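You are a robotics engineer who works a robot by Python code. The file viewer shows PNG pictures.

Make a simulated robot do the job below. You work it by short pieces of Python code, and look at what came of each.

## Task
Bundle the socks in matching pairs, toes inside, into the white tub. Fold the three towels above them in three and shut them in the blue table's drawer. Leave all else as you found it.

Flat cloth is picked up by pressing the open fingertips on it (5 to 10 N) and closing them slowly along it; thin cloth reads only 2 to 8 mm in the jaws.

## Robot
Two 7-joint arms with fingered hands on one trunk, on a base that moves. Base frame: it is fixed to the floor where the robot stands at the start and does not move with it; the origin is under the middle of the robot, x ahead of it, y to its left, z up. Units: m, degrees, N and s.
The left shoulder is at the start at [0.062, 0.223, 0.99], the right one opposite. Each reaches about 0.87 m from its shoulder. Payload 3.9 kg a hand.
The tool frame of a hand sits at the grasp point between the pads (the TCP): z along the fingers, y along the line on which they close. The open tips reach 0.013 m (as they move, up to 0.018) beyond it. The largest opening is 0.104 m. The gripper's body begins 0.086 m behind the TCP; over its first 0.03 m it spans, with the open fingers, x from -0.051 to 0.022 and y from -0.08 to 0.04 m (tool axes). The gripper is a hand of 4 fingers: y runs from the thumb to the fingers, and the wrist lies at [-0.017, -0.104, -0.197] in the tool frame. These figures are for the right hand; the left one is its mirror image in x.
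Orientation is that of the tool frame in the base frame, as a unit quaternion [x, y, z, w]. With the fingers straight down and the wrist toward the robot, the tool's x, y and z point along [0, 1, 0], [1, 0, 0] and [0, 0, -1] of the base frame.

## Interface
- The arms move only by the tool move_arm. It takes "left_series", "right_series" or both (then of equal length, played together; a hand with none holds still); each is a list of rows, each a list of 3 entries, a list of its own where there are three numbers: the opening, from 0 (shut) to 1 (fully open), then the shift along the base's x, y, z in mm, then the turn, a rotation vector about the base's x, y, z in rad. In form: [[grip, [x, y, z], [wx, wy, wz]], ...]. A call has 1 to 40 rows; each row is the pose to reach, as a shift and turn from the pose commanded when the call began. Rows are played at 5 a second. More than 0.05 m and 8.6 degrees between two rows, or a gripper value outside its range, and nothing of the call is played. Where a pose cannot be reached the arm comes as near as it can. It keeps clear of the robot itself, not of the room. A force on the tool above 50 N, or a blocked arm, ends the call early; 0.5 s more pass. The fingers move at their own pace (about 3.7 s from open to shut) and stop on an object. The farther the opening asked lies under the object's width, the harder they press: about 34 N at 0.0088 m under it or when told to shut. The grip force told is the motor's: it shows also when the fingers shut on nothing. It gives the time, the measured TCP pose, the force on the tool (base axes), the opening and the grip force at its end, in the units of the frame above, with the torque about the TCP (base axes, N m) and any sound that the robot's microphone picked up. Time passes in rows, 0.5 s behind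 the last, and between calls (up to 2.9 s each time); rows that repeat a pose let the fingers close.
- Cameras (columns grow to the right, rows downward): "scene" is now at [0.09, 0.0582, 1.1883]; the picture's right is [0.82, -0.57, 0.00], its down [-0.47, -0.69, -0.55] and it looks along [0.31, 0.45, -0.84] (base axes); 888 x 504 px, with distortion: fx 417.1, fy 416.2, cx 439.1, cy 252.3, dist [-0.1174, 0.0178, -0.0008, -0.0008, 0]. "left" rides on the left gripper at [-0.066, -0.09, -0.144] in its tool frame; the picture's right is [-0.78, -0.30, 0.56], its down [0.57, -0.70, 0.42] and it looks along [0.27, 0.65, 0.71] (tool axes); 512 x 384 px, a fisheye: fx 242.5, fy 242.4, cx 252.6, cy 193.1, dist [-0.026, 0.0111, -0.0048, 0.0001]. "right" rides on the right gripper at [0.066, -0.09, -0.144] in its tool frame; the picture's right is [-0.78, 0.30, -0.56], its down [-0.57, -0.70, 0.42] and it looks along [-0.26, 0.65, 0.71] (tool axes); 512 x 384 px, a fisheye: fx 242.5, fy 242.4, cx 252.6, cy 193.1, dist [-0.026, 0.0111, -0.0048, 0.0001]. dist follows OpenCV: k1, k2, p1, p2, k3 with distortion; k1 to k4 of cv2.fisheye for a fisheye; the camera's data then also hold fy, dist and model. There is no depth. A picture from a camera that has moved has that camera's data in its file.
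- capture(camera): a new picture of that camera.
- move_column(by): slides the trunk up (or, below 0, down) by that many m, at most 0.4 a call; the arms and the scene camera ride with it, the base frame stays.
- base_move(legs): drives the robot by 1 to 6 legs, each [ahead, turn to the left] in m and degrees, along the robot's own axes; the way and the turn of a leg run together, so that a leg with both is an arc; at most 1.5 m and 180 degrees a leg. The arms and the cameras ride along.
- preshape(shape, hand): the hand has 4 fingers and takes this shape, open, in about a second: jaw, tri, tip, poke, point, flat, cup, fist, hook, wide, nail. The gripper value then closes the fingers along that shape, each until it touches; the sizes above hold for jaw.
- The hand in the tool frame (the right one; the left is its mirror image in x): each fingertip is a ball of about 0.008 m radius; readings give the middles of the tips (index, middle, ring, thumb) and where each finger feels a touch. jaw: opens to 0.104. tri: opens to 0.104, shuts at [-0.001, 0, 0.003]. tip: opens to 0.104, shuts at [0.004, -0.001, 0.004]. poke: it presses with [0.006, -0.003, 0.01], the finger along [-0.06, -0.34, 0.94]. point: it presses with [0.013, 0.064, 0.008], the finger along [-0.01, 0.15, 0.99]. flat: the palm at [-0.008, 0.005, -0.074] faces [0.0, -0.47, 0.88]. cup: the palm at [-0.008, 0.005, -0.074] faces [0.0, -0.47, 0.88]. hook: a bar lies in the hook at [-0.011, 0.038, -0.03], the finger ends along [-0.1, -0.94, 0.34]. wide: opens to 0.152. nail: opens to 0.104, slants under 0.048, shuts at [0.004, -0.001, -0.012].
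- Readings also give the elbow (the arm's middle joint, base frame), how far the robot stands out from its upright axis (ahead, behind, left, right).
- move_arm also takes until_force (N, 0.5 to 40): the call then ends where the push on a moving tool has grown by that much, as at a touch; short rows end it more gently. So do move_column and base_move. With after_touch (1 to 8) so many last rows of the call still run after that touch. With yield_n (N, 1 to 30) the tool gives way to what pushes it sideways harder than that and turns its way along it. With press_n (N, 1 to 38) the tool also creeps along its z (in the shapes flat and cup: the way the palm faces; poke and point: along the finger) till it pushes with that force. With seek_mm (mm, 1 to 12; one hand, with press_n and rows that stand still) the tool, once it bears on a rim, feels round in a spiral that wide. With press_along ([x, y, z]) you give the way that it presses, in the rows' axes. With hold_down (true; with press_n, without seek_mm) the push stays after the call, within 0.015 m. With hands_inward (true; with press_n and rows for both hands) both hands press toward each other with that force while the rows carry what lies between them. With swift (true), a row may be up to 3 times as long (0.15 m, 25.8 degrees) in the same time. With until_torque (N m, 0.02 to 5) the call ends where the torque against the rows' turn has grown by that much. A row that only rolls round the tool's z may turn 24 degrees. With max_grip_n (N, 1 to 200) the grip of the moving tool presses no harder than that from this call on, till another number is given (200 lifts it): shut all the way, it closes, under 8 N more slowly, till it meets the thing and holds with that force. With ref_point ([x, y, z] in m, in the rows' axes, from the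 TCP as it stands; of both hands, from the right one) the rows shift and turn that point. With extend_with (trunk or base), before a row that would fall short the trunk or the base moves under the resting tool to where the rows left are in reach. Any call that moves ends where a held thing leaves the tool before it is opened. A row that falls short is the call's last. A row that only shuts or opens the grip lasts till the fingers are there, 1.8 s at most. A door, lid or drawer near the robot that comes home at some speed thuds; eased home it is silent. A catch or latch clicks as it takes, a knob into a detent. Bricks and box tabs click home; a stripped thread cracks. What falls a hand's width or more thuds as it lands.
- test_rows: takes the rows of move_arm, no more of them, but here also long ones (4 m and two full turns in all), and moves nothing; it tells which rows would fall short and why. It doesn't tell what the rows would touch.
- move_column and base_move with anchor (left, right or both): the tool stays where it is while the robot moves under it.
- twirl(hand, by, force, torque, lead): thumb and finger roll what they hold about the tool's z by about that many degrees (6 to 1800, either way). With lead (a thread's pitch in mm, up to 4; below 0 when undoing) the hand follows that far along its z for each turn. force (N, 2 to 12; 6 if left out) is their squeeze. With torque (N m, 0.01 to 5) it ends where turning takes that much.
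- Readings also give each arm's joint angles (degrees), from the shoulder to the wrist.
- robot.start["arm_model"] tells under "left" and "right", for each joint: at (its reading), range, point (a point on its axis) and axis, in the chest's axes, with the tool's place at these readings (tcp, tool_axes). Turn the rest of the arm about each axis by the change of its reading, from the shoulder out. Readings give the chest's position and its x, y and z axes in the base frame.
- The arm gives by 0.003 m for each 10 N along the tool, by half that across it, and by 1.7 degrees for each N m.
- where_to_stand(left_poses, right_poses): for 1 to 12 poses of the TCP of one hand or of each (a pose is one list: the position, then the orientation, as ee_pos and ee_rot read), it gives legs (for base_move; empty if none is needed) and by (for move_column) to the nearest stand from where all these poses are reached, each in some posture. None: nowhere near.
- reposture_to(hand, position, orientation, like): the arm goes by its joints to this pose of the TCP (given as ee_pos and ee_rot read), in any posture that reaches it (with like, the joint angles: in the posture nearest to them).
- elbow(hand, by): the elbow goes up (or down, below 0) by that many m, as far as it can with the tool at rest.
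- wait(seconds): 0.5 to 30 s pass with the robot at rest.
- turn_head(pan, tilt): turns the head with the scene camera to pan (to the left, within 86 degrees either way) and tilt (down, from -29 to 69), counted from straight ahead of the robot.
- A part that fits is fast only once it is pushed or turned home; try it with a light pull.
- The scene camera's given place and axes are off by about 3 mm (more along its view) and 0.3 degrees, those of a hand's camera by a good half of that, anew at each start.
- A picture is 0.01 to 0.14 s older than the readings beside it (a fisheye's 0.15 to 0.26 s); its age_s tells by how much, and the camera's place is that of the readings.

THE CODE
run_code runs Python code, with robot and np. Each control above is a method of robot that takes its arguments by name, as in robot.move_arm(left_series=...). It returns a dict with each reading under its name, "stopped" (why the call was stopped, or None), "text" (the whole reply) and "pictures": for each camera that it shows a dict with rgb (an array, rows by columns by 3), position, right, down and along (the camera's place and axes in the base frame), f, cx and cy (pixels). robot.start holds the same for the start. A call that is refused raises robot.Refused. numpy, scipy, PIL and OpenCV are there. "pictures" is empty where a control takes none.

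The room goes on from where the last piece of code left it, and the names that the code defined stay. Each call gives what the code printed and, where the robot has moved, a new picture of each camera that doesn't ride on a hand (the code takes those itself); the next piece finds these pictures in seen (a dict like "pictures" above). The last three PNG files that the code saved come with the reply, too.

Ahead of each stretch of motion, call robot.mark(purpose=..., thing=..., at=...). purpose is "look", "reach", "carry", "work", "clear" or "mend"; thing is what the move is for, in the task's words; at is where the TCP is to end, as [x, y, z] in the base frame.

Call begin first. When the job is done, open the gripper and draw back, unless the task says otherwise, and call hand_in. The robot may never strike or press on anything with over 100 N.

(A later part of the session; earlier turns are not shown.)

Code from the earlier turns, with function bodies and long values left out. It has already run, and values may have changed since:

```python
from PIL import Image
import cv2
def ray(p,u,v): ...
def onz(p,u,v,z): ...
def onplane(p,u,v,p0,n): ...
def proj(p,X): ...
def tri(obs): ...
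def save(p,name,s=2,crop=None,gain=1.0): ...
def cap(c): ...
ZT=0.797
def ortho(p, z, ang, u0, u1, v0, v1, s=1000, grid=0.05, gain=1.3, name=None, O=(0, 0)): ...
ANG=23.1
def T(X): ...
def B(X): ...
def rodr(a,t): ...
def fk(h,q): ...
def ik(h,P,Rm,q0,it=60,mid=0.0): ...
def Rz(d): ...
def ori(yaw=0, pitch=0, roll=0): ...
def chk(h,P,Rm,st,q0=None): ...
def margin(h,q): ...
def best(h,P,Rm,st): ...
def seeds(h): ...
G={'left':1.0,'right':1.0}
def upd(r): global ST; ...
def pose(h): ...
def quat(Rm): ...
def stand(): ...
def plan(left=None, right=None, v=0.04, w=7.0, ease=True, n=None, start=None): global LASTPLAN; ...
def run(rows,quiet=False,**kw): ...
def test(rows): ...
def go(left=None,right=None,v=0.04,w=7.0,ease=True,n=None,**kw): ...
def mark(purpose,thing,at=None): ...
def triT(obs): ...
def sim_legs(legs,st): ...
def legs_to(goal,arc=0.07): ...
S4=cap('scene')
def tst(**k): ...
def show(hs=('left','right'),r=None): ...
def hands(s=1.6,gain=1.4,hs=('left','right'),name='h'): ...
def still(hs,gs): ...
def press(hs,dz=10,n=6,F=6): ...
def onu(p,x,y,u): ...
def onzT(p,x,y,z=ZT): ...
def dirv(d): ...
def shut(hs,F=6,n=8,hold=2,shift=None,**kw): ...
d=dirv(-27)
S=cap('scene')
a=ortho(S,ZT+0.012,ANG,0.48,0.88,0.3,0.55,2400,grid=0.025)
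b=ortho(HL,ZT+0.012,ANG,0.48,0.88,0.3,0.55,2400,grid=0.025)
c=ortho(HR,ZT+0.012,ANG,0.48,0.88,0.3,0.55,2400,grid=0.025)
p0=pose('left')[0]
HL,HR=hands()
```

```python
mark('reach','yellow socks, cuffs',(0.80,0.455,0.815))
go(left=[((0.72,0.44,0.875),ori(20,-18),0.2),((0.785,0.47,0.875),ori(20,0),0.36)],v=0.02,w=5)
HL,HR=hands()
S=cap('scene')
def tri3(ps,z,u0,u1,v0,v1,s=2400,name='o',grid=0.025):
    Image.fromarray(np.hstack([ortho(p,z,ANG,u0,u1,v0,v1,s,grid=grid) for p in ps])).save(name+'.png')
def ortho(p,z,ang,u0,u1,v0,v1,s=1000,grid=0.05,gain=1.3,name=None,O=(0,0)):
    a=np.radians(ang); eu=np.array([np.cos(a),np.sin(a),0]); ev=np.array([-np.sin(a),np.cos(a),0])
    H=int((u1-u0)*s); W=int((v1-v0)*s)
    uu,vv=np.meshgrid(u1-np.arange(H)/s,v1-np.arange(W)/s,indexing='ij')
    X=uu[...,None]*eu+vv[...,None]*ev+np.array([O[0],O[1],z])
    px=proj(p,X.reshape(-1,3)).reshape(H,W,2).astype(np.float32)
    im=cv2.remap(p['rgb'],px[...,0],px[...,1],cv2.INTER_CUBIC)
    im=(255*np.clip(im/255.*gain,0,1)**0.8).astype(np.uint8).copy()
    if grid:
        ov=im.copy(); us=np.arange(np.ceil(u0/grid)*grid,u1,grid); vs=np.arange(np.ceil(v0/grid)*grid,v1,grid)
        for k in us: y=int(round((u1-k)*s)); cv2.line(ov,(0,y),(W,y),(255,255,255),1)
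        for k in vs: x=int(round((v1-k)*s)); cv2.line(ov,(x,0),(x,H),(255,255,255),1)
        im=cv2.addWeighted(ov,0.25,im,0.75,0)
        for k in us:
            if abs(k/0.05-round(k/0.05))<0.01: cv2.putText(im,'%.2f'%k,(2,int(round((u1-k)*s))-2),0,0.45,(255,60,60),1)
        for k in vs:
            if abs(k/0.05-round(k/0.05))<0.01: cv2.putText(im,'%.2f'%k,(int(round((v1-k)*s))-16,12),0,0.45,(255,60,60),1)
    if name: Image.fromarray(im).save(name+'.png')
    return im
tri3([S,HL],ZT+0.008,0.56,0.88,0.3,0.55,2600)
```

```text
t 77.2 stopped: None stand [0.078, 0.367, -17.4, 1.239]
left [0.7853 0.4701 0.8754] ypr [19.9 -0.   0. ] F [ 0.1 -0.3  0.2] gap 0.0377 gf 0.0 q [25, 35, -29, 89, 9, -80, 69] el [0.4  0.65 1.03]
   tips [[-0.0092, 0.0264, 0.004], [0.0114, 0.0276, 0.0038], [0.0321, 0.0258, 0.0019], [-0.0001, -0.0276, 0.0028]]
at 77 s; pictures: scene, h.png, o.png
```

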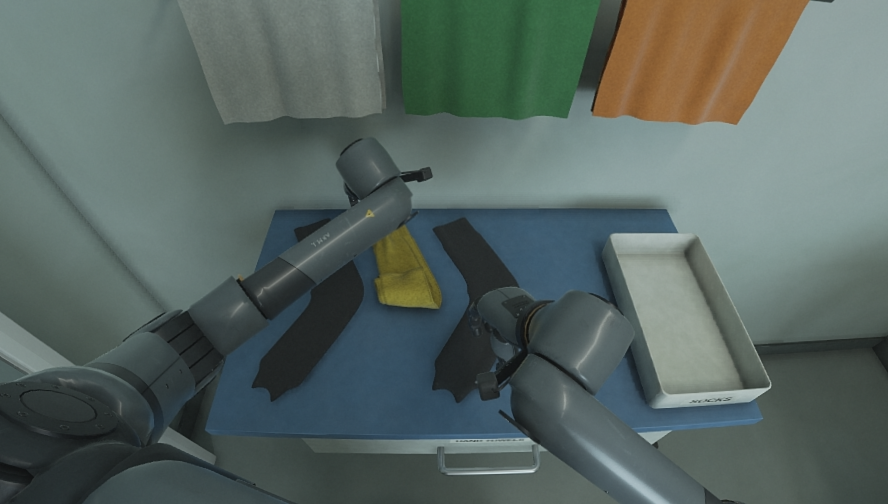

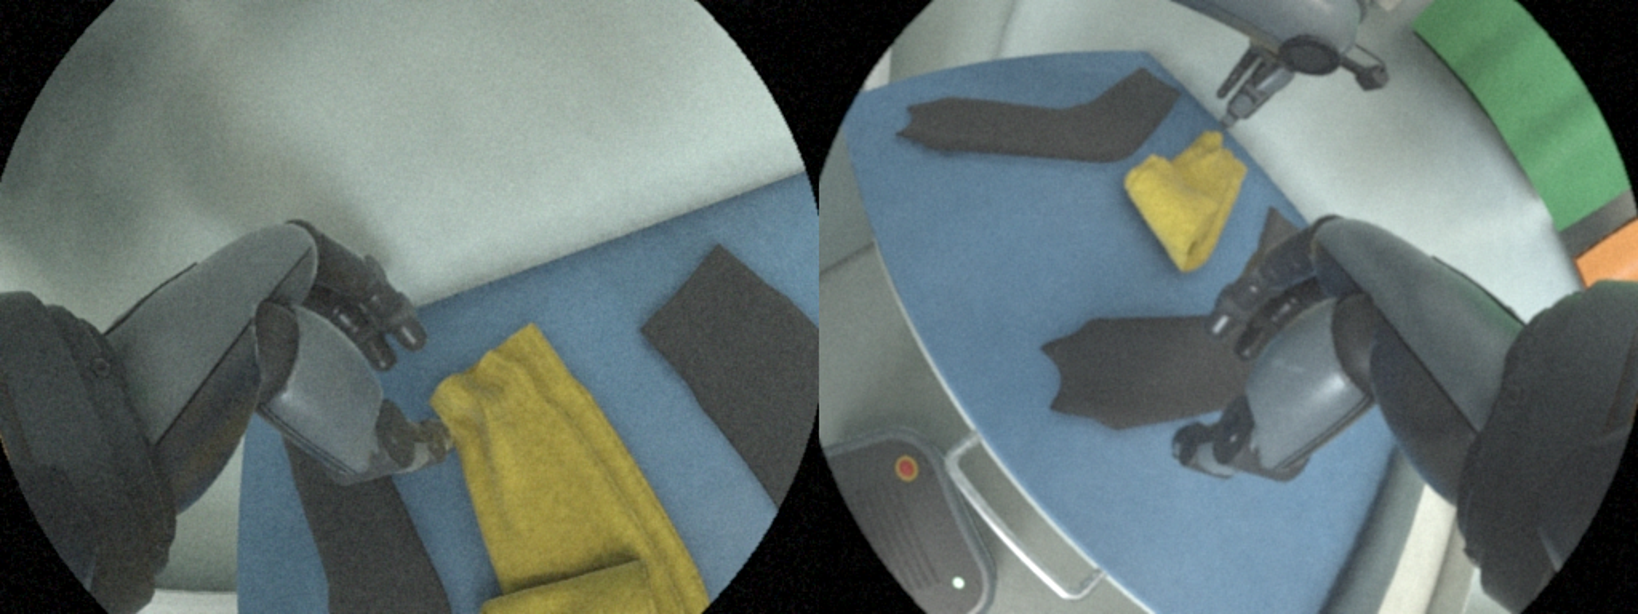

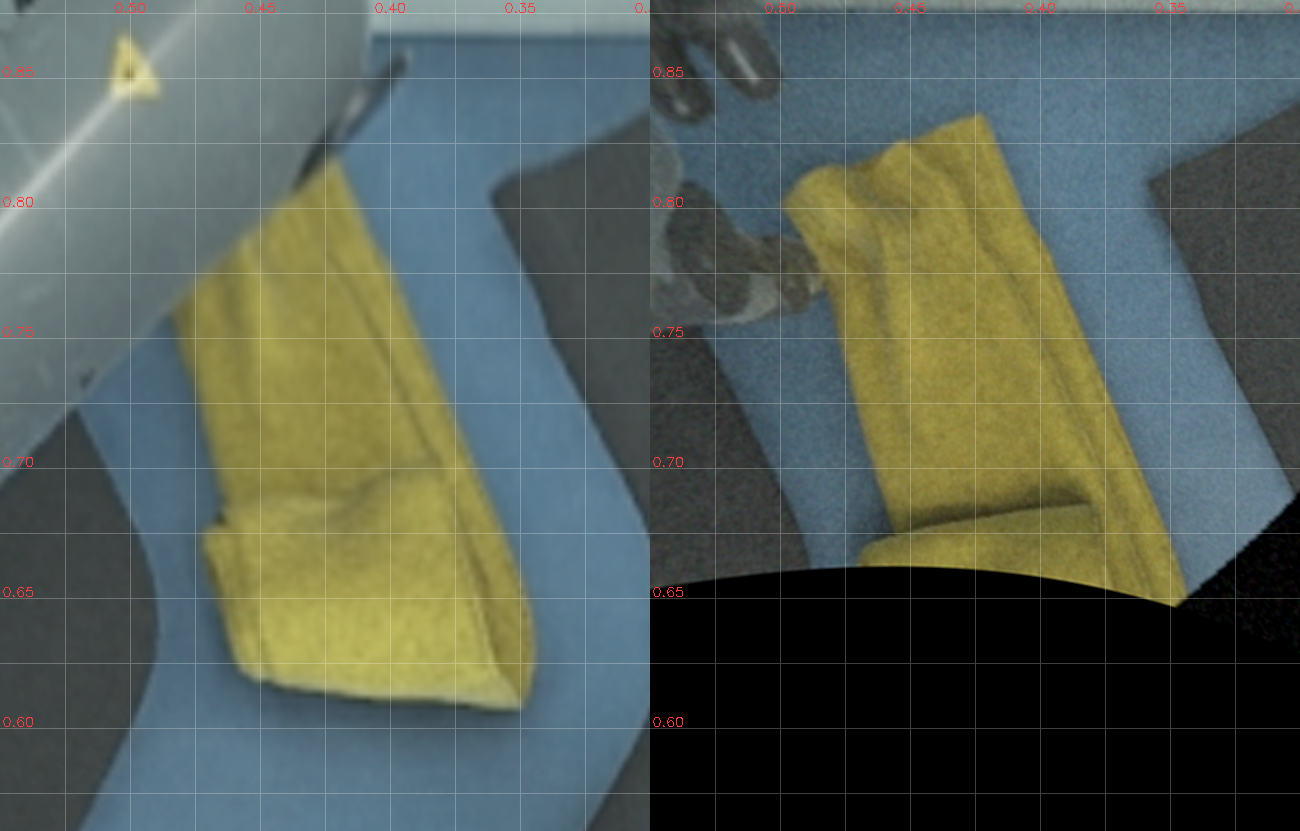

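```python
d=dirv(22)
go(left=[((0.793,0.445,0.832),ori(22,0),0.35)],right=[((0.53,0.17,0.92),ori(35),0.6)],v=0.025)
press(['left'],12,5,7)
shut(['left'],7,n=7,shift=-0.012*d,max_grip_n=18)
p0=pose('left')[0]
mark('work','yellow socks, cuffs',(0.635,0.40,0.845))
go(left=[(p0-0.008*d+[0,0,0.035],ori(22,5)),((0.735,0.428,0.885),ori(18,18))],v=0.015,w=5)
HL,HR=hands()
```

```text
t 79.1 stopped: None stand [0.078, 0.367, -17.4, 1.239]
left [0.7925 0.4445 0.8317] ypr [22.2  0.1  0.1] F [ 0.1 -0.2  0.1] gap 0.0377 gf 0.1 q [28, 30, -33, 79, 4, -76, 74] el [0.4  0.62 1.03]
   tips [[-0.0092, 0.0271, 0.0043], [0.0114, 0.0276, 0.0038], [0.0321, 0.0258, 0.0019], [-0.0005, -0.0275, 0.0031]]
right [0.5294 0.1699 0.9201] ypr [34.6  0.  -0.1] F [-0.3 -0.4  0.2] gap 0.0624 gf 0.1 q [21, 40, -39, 124, 42, -70, 7] el [ 0.15 -0.06  1.03]
   tips [[0.0107, 0.0396, 0.0037], [-0.0114, 0.0385, 0.0044], [-0.0326, 0.0403, 0.0011], [-0.0002, -0.04, 0.0033]]
t 80.6 stopped: None stand [0.078, 0.367, -17.4, 1.239]
left [0.7932 0.4445 0.8173] ypr [22.2  0.6  0. ] F [0.  0.9 8.9] gap 0.0361 gf 0.1 q [28, 29, -33, 76, 3, -73, 74] el [0.4  0.62 1.02]
   tips [[-0.0088, 0.0265, 0.0053], [0.0115, 0.0263, 0.004], [0.0321, 0.0258, 0.0019], [-0.0005, -0.0275, 0.0031]]
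  | left_mean force: [-0.17, 0.42, 8.17]
  | right_mean force: [0.01, -0.11, 0.32]
t 82.9 stopped: None stand [0.078, 0.367, -17.4, 1.239]
left [0.7827 0.4399 0.8167] ypr [22.1  0.7 -0.1] F [1.1 0.8 8.7] gap 0.0081 gf 17.5 q [26, 29, -33, 78, 2, -75, 75] el [0.4  0.62 1.02]
   tips [[-0.0084, 0.0107, 0.0037], [0.0105, 0.0107, 0.0029], [0.0303, 0.0055, 0.0014], [-0.0009, -0.0064, 0.0007]]
  | left_mean force: [1.12, 1.05, 7.92]
  | right_mean force: [-0.02, -0.09, 0.42]
t 85.0 stopped: None stand [0.078, 0.367, -17.4, 1.239]
left [0.7341 0.429  0.8795] ypr [18.1 17.3  0.1] F [ 0.2 -0.3  0. ] gap 0.007 gf 18.5 q [16, 33, -38, 100, -17, -80, 81] el [0.35 0.66 1.01]
   tips [[-0.0084, 0.0107, 0.0037], [0.011, 0.0109, 0.0042], [0.0304, 0.0056, 0.0005], [0.0004, -0.007, 0.0008]]
at 85 s; pictures: scene, h.png
```

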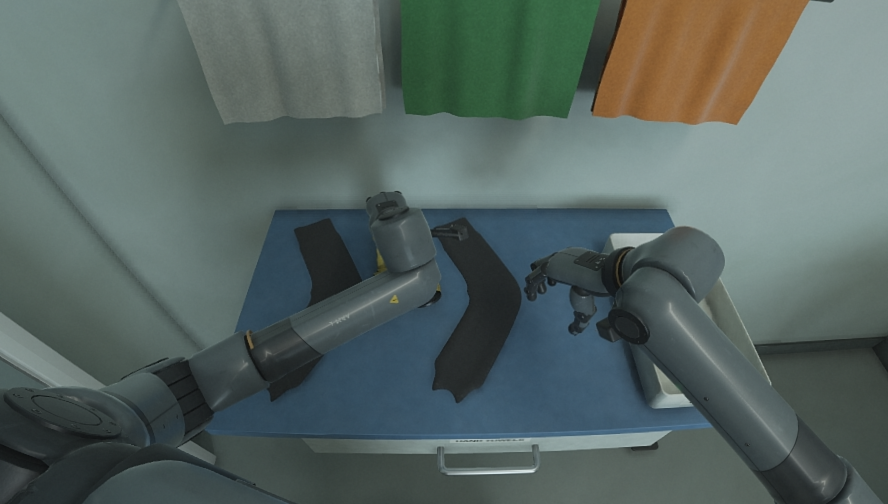

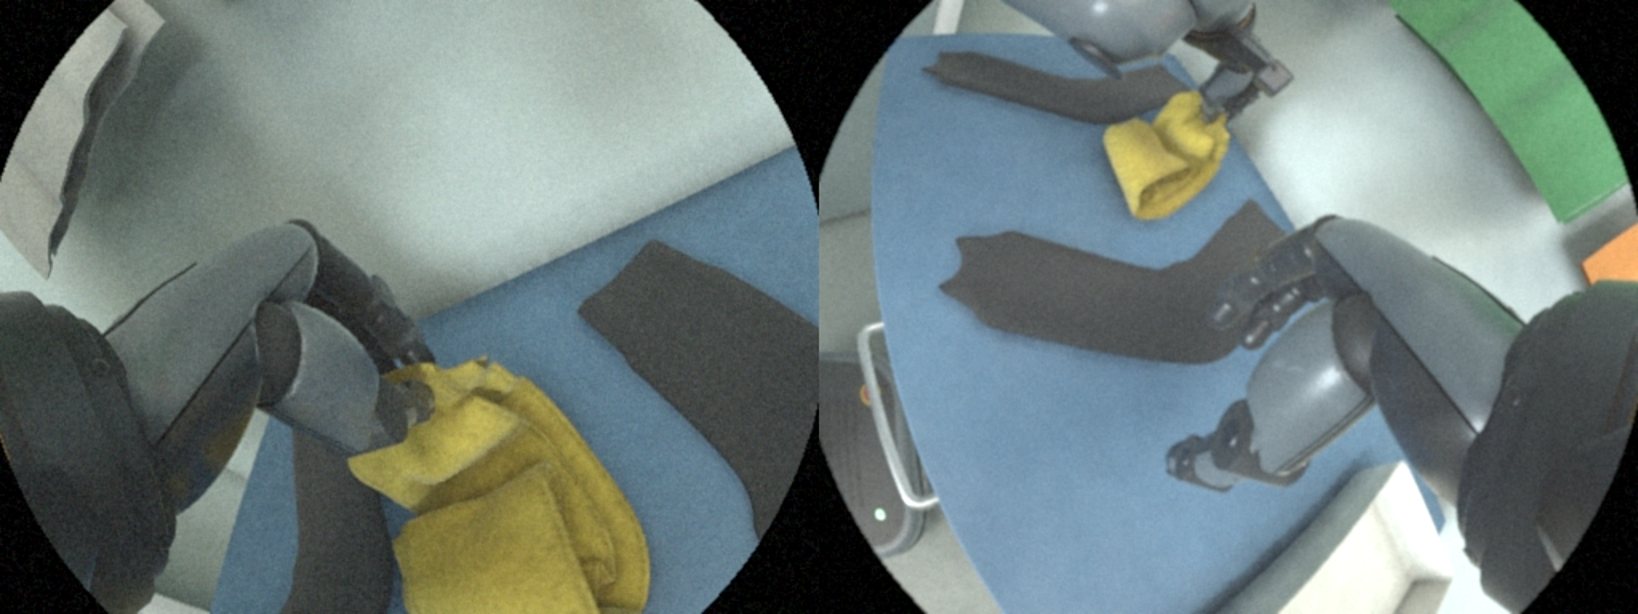

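```python
go(left=[((0.69,0.415,0.895),ori(14,28)),((0.65,0.402,0.876),ori(10,36)),((0.63,0.397,0.85),ori(8,40))],v=0.015,w=5)
HL,HR=hands()
```

```text
t 87.5 stopped: None stand [0.078, 0.367, -17.4, 1.239]
left [0.6292 0.3963 0.8507] ypr [ 7.9 39.9 -0.2] F [ 0.4 -0.1  0.6] gap 0.0068 gf 18.0 q [4, 38, -55, 103, -55, -76, 104] el [0.29 0.7  1.  ]
   tips [[-0.0084, 0.0107, 0.0037], [0.011, 0.0109, 0.0042], [0.0304, 0.0056, 0.0005], [0.0002, -0.0062, 0.0014]]
at 88 s; pictures: scene, h.png
```

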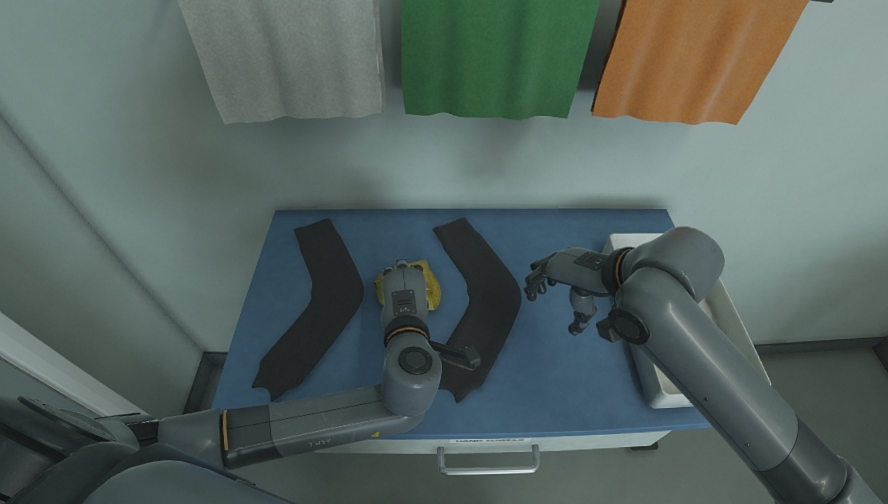

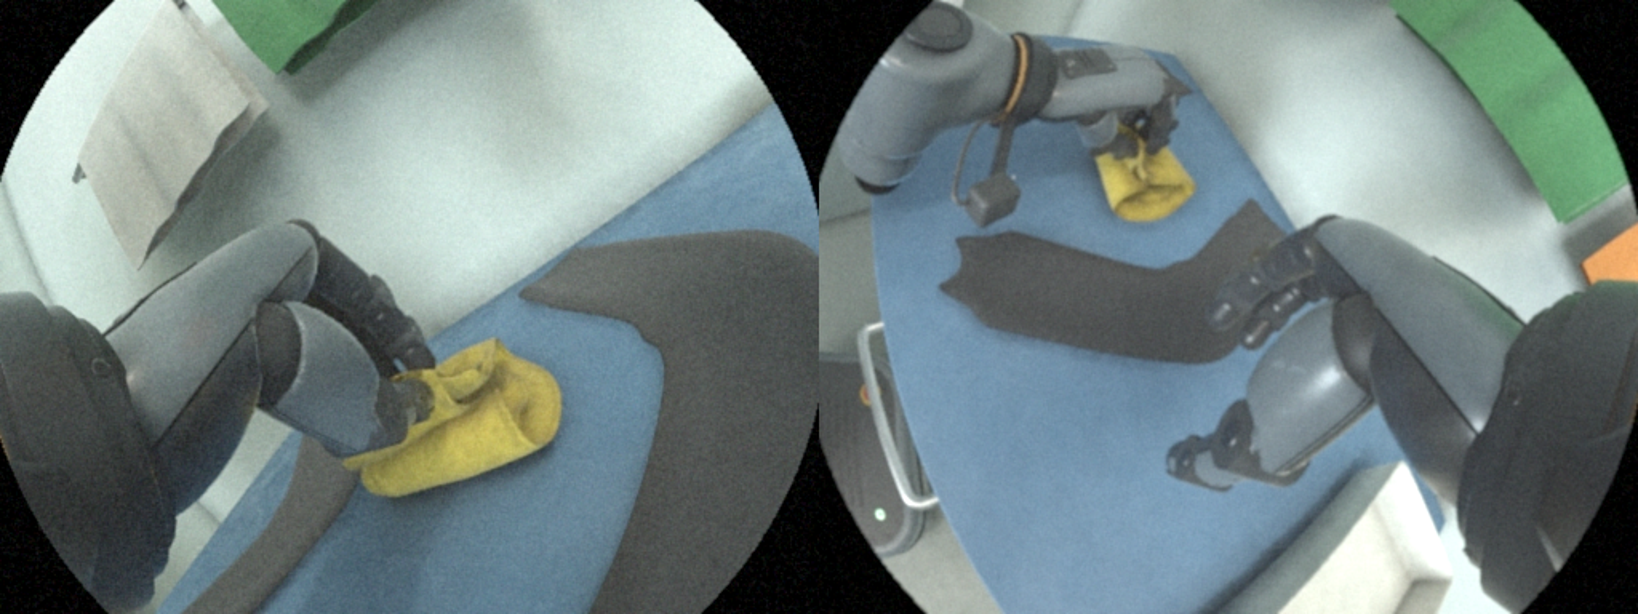

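```python
go(left=[((0.618,0.395,0.842),None,0),((0.612,0.395,0.842),None,0.22)],n=8,ease=False,quiet=True)
mark('clear','yellow socks',(0.60,0.56,0.93))
go(left=[((0.585,0.393,0.838),None,0.28),((0.56,0.41,0.865),ori(0,32),0.35),((0.64,0.60,0.93),ori(-35,5),0.43)],v=0.025,w=6)
HL,HR=hands(); S=cap('scene')
tri3([S,HR],ZT+0.025,0.55,0.78,0.29,0.53,3000)
```

```text
t 92.8 stopped: None stand [0.078, 0.367, -17.4, 1.239]
left [0.64   0.5998 0.9307] ypr [-35.    5.1  -0. ] F [-0.  -0.1 -0.1] gap 0.0442 gf 0.1 q [-40, 106, 2, 108, -46, 10, 136] el [0.3  0.83 1.31]
   tips [[-0.0089, 0.0295, 0.004], [0.0111, 0.0294, 0.0037], [0.0314, 0.0288, 0.0009], [0.0005, -0.0299, 0.0032]]
at 93 s; pictures: scene, h.png, o.png
```

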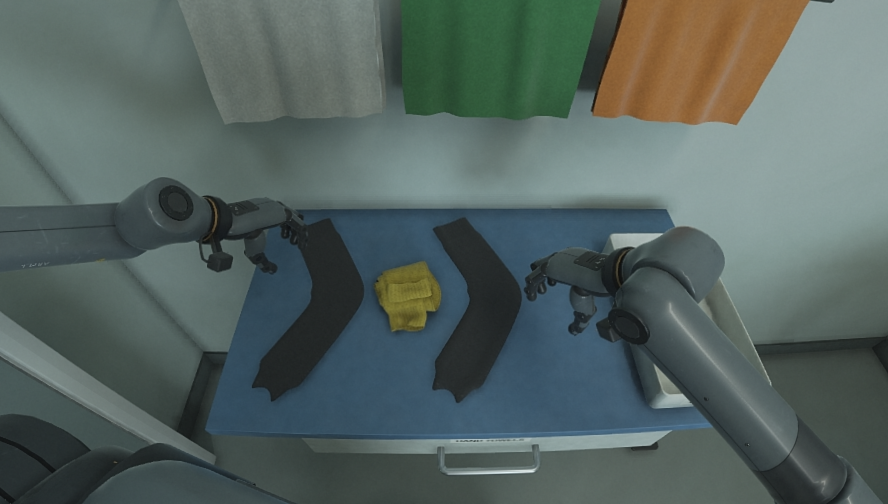

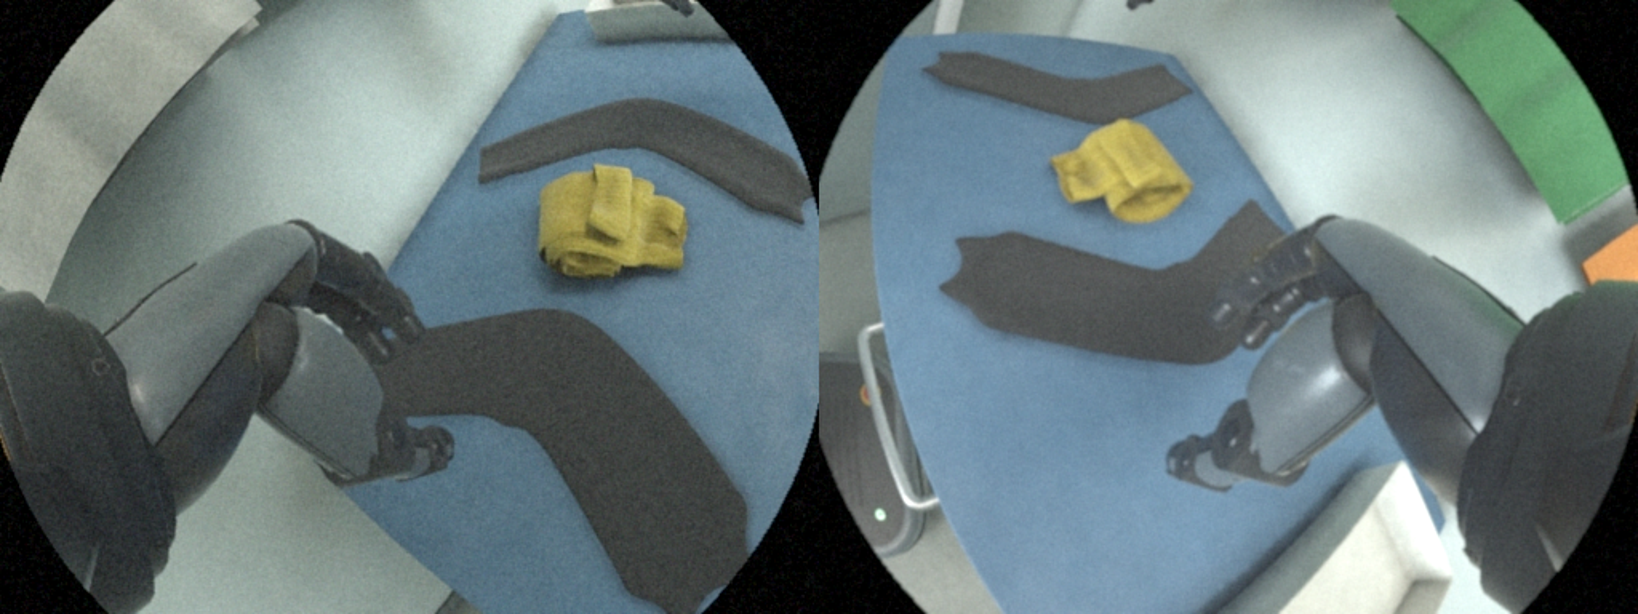

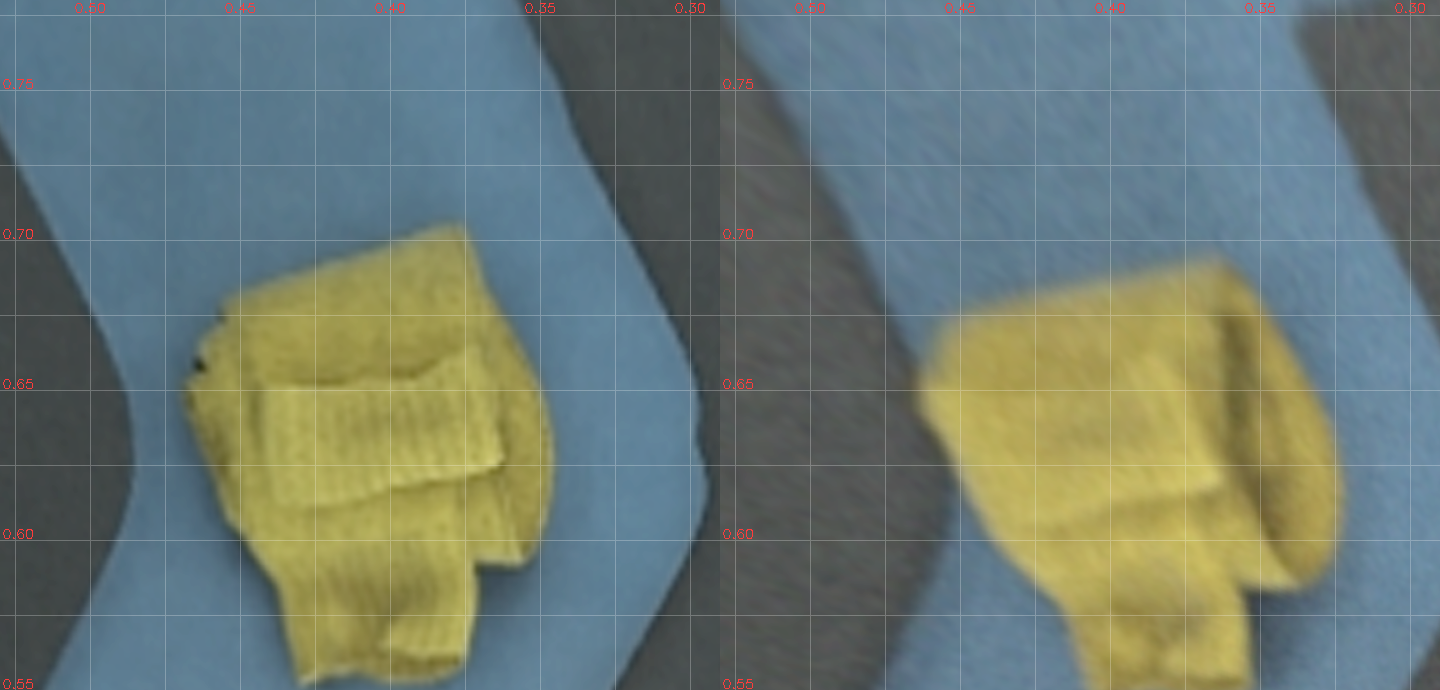

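```python
mark('reach','yellow sock bundle',(0.643,0.408,0.812))
upd(robot.preshape(shape='wide',hand='right')); G['right']=1.0; show(['right'])
go(right=[((0.62,0.36,0.905),ori(15),0.86),((0.643,0.41,0.86),ori(12),0.84)],v=0.035)
HL,HR=hands()
```

```text
t 93.7 stopped: None stand [0.078, 0.367, -17.4, 1.239]
right [0.5298 0.1699 0.9208] ypr [35.1  0.  -0.1] F [-0.  -0.1  0.2] gap 0.1492 gf 0.1 q [22, 40, -39, 124, 43, -70, 7] el [ 0.15 -0.06  1.03]
   tips [[0.0153, 0.0827, -0.0139], [-0.0103, 0.0796, -0.0108], [-0.0371, 0.0797, -0.0147], [0.0001, -0.0832, -0.0133]]
t 96.4 stopped: None stand [0.078, 0.367, -17.4, 1.239]
right [0.6434 0.4102 0.8598] ypr [12.   0.1 -0.1] F [ 0.1 -0.1  0.2] gap 0.1261 gf 0.1 q [47, 0, -67, 76, 14, -66, 53] el [0.3  0.12 1.05]
   tips [[0.0132, 0.069, -0.0039], [-0.0109, 0.0695, -0.002], [-0.0361, 0.0702, -0.0063], [-0.0005, -0.0705, -0.0029]]
at 96 s; pictures: scene, h.png
```

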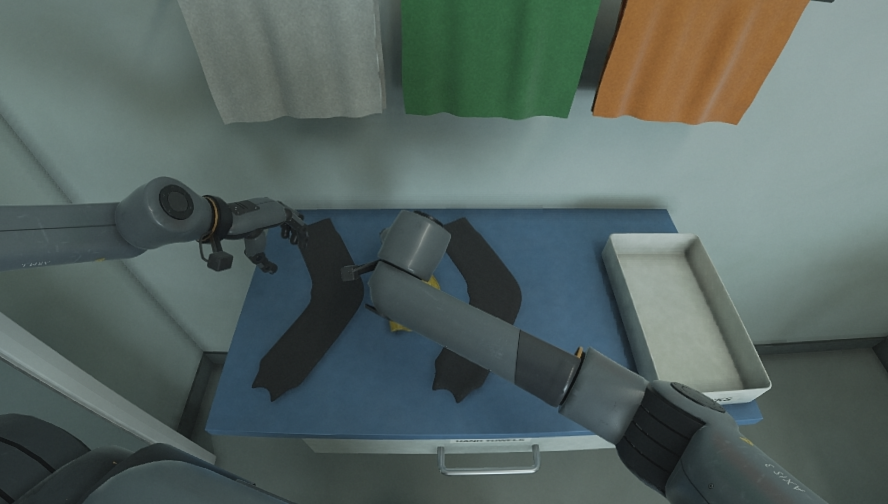

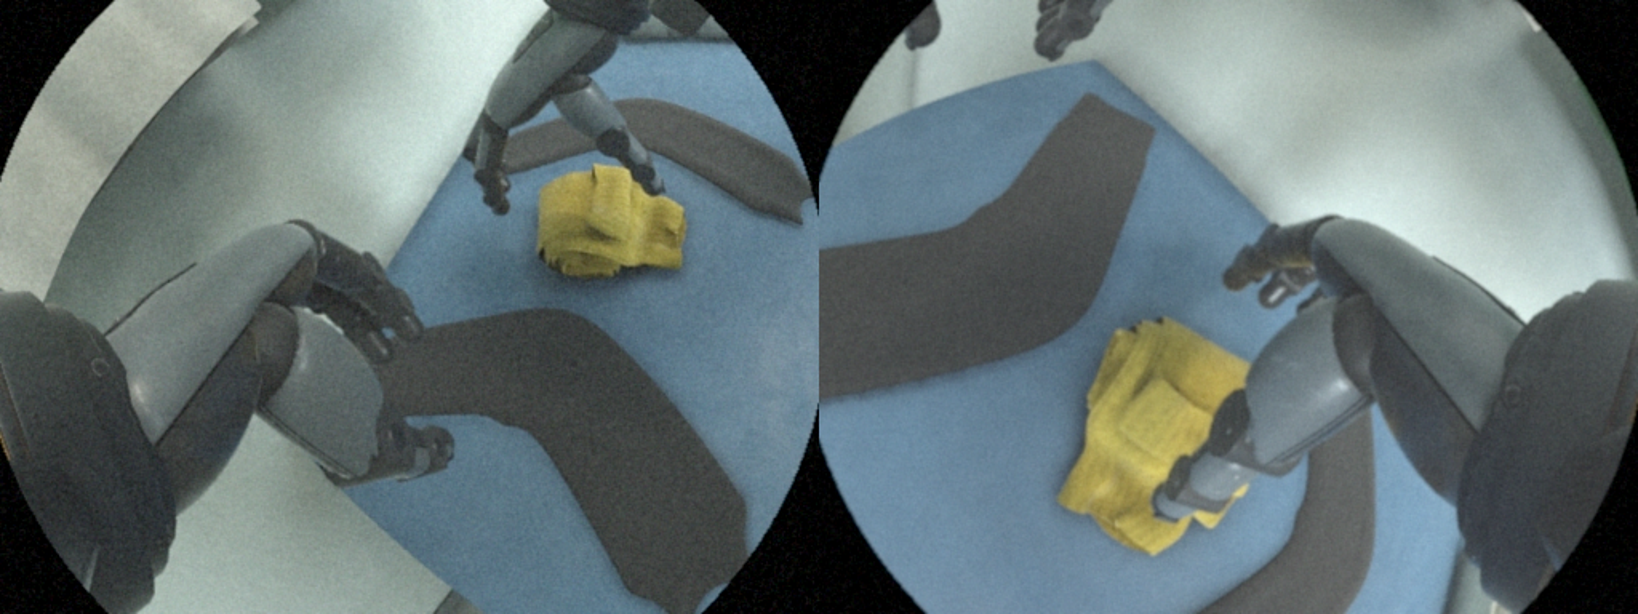

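```python
go(right=[((0.634,0.408,0.84),None,0.95),((0.632,0.408,0.803),None,0.95)],v=0.015,n=7)
gs=np.linspace(0.95,0.28,13)[1:]
tz=lambda g:np.interp(g,[0,0.6,0.68,0.84,1.0],[0.004,0.004,0.003,-0.003,-0.0125])
rows={'right_series':[[float(g),B([10*(i+1)/12,2*(i+1)/12,(tz(g)-tz(0.95))*1000-2]).tolist(),[0,0,0]] for i,g in enumerate(gs)]}
rows['right_series']+=[rows['right_series'][-1]]*2
run(rows,max_grip_n=8)
HL,HR=hands(name='ha')
```

```text
t 98.3 stopped: None stand [0.078, 0.367, -17.4, 1.239]
right [0.6316 0.4084 0.8022] ypr [12.   0.1 -0.1] F [ 0.  -0.2  0.2] gap 0.1451 gf 0.1 q [43, 0, -70, 70, 10, -59, 55] el [0.29 0.12 1.03]
   tips [[0.0147, 0.0783, -0.0107], [-0.0107, 0.0803, -0.0103], [-0.0376, 0.0799, -0.0145], [-0.0007, -0.08, -0.0127]]
t 103.7 stopped: None stand [0.078, 0.367, -17.4, 1.239]
right [0.6414 0.4099 0.8142] ypr [12.   0.1 -0.1] F [0.  0.  0.5] gap 0.0346 gf 1.2 q [44, -1, -69, 70, 11, -60, 54] el [0.29 0.13 1.04]
   tips [[0.0094, 0.0244, 0.0037], [-0.0112, 0.024, 0.0036], [-0.0303, 0.0204, 0.0002], [0.0003, -0.0259, 0.0037]]
  | left_mean force: [0.08, 0.0, 0.1]
  | right_mean force: [0.02, -0.04, 0.39]
at 104 s; pictures: scene, ha.png
```

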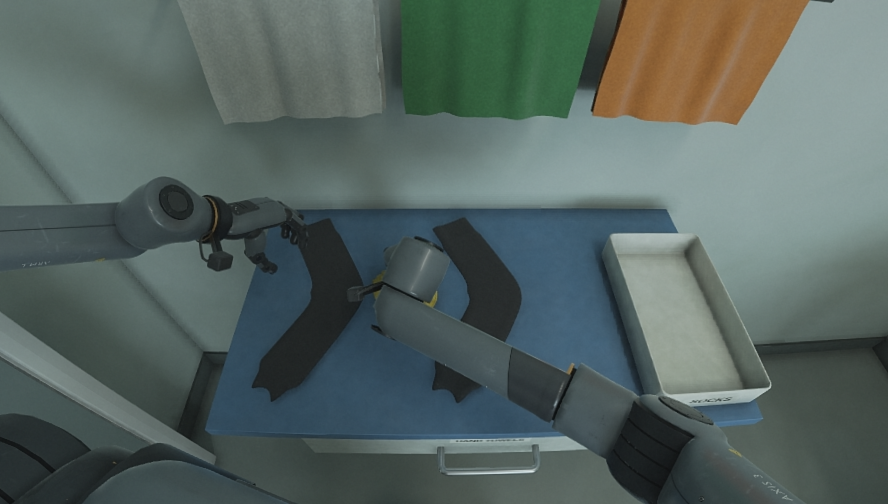

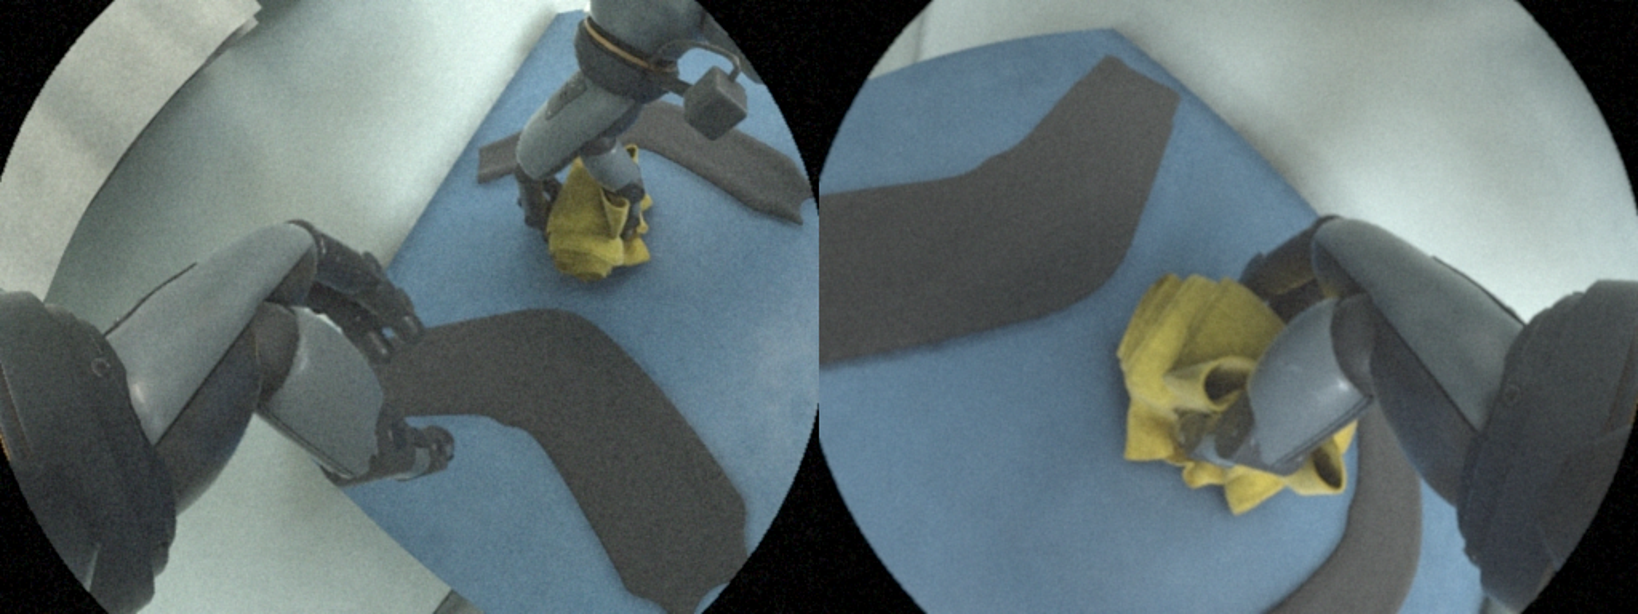

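```python
mark('carry','yellow sock bundle',(0.655,-0.09,0.825))
go(right=[(None,None,0.2)],n=3,ease=False)
go(right=[((0.64,0.405,0.86),),((0.64,0.33,0.915),ori(10))],v=0.02)
HL,HR=hands()
```

```text
t 105.7 stopped: None stand [0.078, 0.367, -17.4, 1.239]
right [0.6414 0.4099 0.8141] ypr [12.   0.1 -0.1] F [-0.  -0.1  0.5] gap 0.0294 gf 3.2 q [44, -1, -69, 70, 11, -60, 54] el [0.29 0.13 1.04]
   tips [[0.0088, 0.0217, 0.0042], [-0.0105, 0.0226, 0.0029], [-0.0312, 0.0187, 0.0011], [-0.0007, -0.0189, 0.0023]]
  | left_mean force: [0.08, -0.01, 0.09]
  | right_mean force: [0.01, -0.08, 0.55]
t 107.9 stopped: None stand [0.078, 0.367, -17.4, 1.239]
right [0.6404 0.3305 0.9156] ypr [10.2  0.1  0.2] F [ 0.1 -0.3 -0.1] gap 0.0283 gf 1.2 q [46, 14, -61, 93, 20, -73, 50] el [0.3  0.05 1.05]
   tips [[0.0088, 0.0217, 0.0042], [-0.0105, 0.0226, 0.0029], [-0.0305, 0.0164, 0.0006], [0.0002, -0.0226, 0.0022]]
at 108 s; pictures: scene, h.png
```

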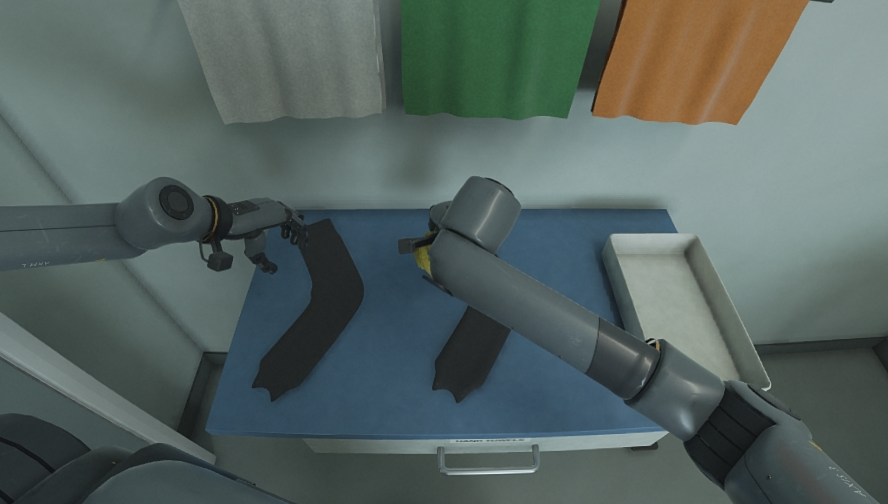

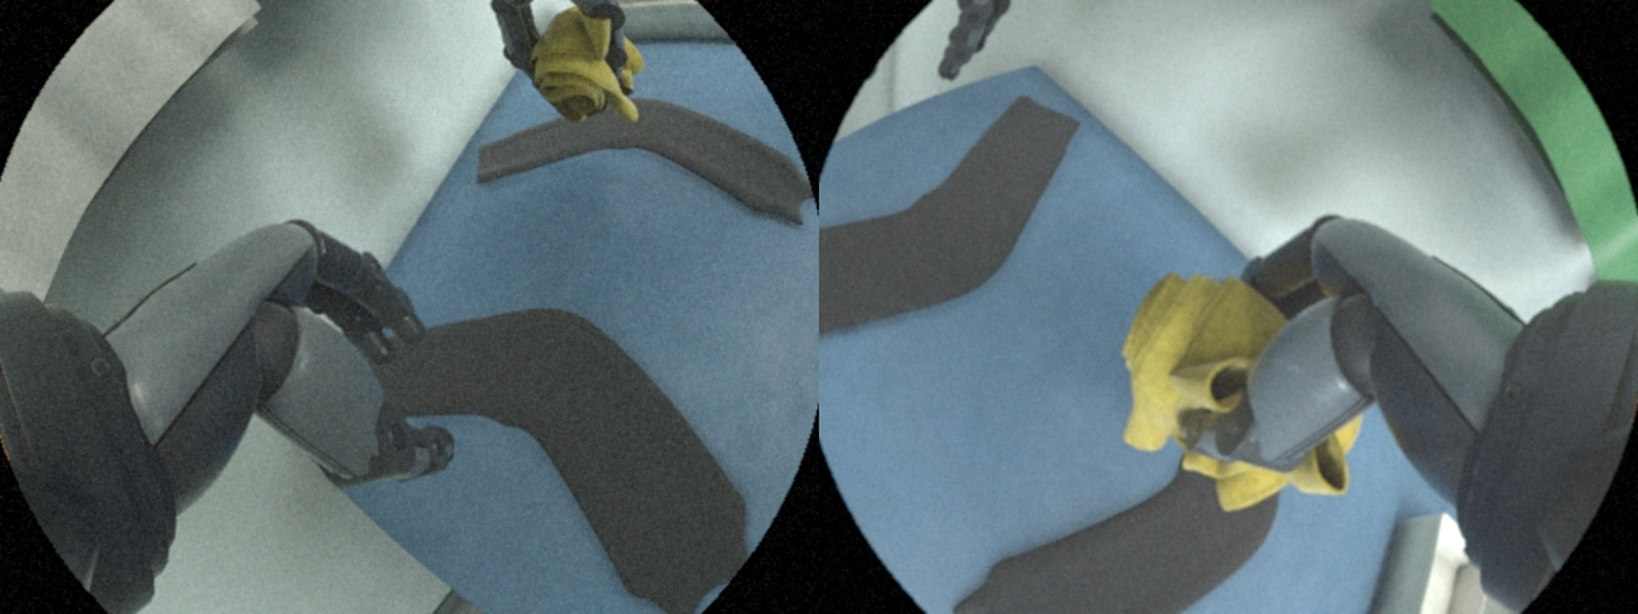

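```python
print([onzT(S4,*uv,0.858).tolist() for uv in [(610,234),(697,235),(771,386),(660,393)]])
go(right=[((0.65,0.10,0.935),ori(5,5),0.18),((0.665,-0.075,0.915),ori(0,12)),((0.665,-0.08,0.855),ori(0,15)),((0.645,-0.08,0.828),ori(0,15))],v=0.03)
HL,HR=hands(name='ha')
```

```text
[[0.74, 0.014, 0.858], [0.737, -0.17, 0.858], [0.418, -0.17, 0.858], [0.418, 0.02, 0.858]]
t 112.1 stopped: None stand [0.078, 0.367, -17.4, 1.238]
right [ 0.6443 -0.0811  0.8269] ypr [-0.5 14.8  0. ] F [ 0.1 -0.   0.5] gap 0.0244 gf 0.9 q [23, 45, -38, 85, 32, -30, 23] el [ 0.15 -0.08  1.05]
   tips [[0.0089, 0.0191, 0.004], [-0.0107, 0.0199, 0.0032], [-0.0307, 0.0152, 0.0004], [0.0002, -0.0229, 0.0031]]
at 112 s; pictures: scene, ha.png
```

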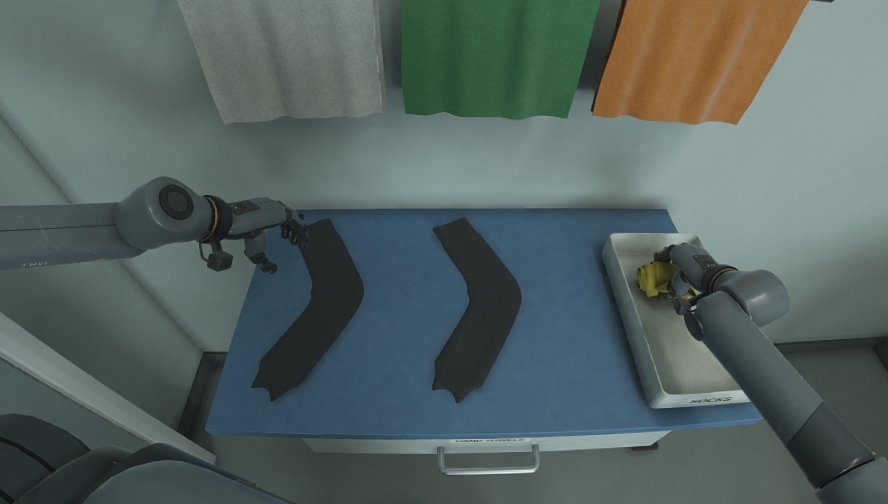

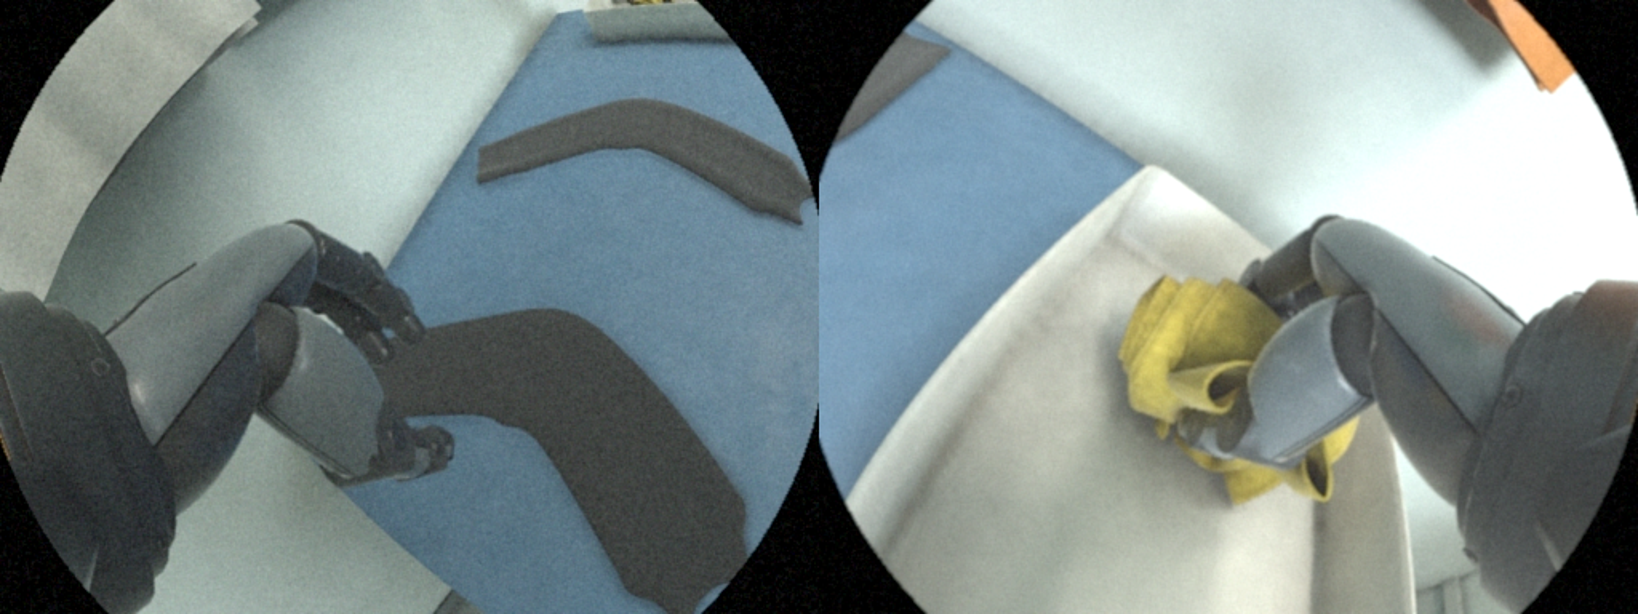

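```python
mark('clear','yellow sock bundle',(0.53,0.17,0.93))
go(right=[((0.642,-0.081,0.829),ori(0,12),0.55)],n=8,ease=False,quiet=True)
go(right=[((0.638,-0.08,0.87),ori(0,10),0.6),((0.62,-0.06,0.925),ori(5,5),0.6)],v=0.025)
HL,HR=hands(name='ha')
go(right=[((0.52,0.19,0.92),ori(40,0),0.6)],v=0.04)
S=cap('scene'); save(S,'sc',6,crop=(590,215,790,415),gain=1.2)
```

```text
t 116.2 stopped: None stand [0.078, 0.367, -17.4, 1.238]
right [ 0.619  -0.06    0.9245] ypr [ 5.1  5.1 -0. ] F [ 0.1 -0.1  0.3] gap 0.091 gf 0.0 q [30, 58, -38, 101, 51, -49, 20] el [ 0.15 -0.12  1.11]
   tips [[0.0122, 0.0532, 0.0038], [-0.0113, 0.0531, 0.0039], [-0.0336, 0.0532, -0.0002], [0.0006, -0.0543, 0.0027]]
t 118.5 stopped: None stand [0.078, 0.367, -17.4, 1.238]
right [0.5207 0.1907 0.9205] ypr [40.2 -0.2 -0.1] F [ 0.  -0.4 -0.1] gap 0.091 gf 0.1 q [32, 51, -52, 126, 49, -60, 13] el [ 0.17 -0.1   1.09]
   tips [[0.0122, 0.0532, 0.0038], [-0.0113, 0.0531, 0.0039], [-0.0336, 0.0532, -0.0002], [0.0006, -0.0543, 0.0027]]
at 119 s; pictures: scene, ha.png, sc.png
```

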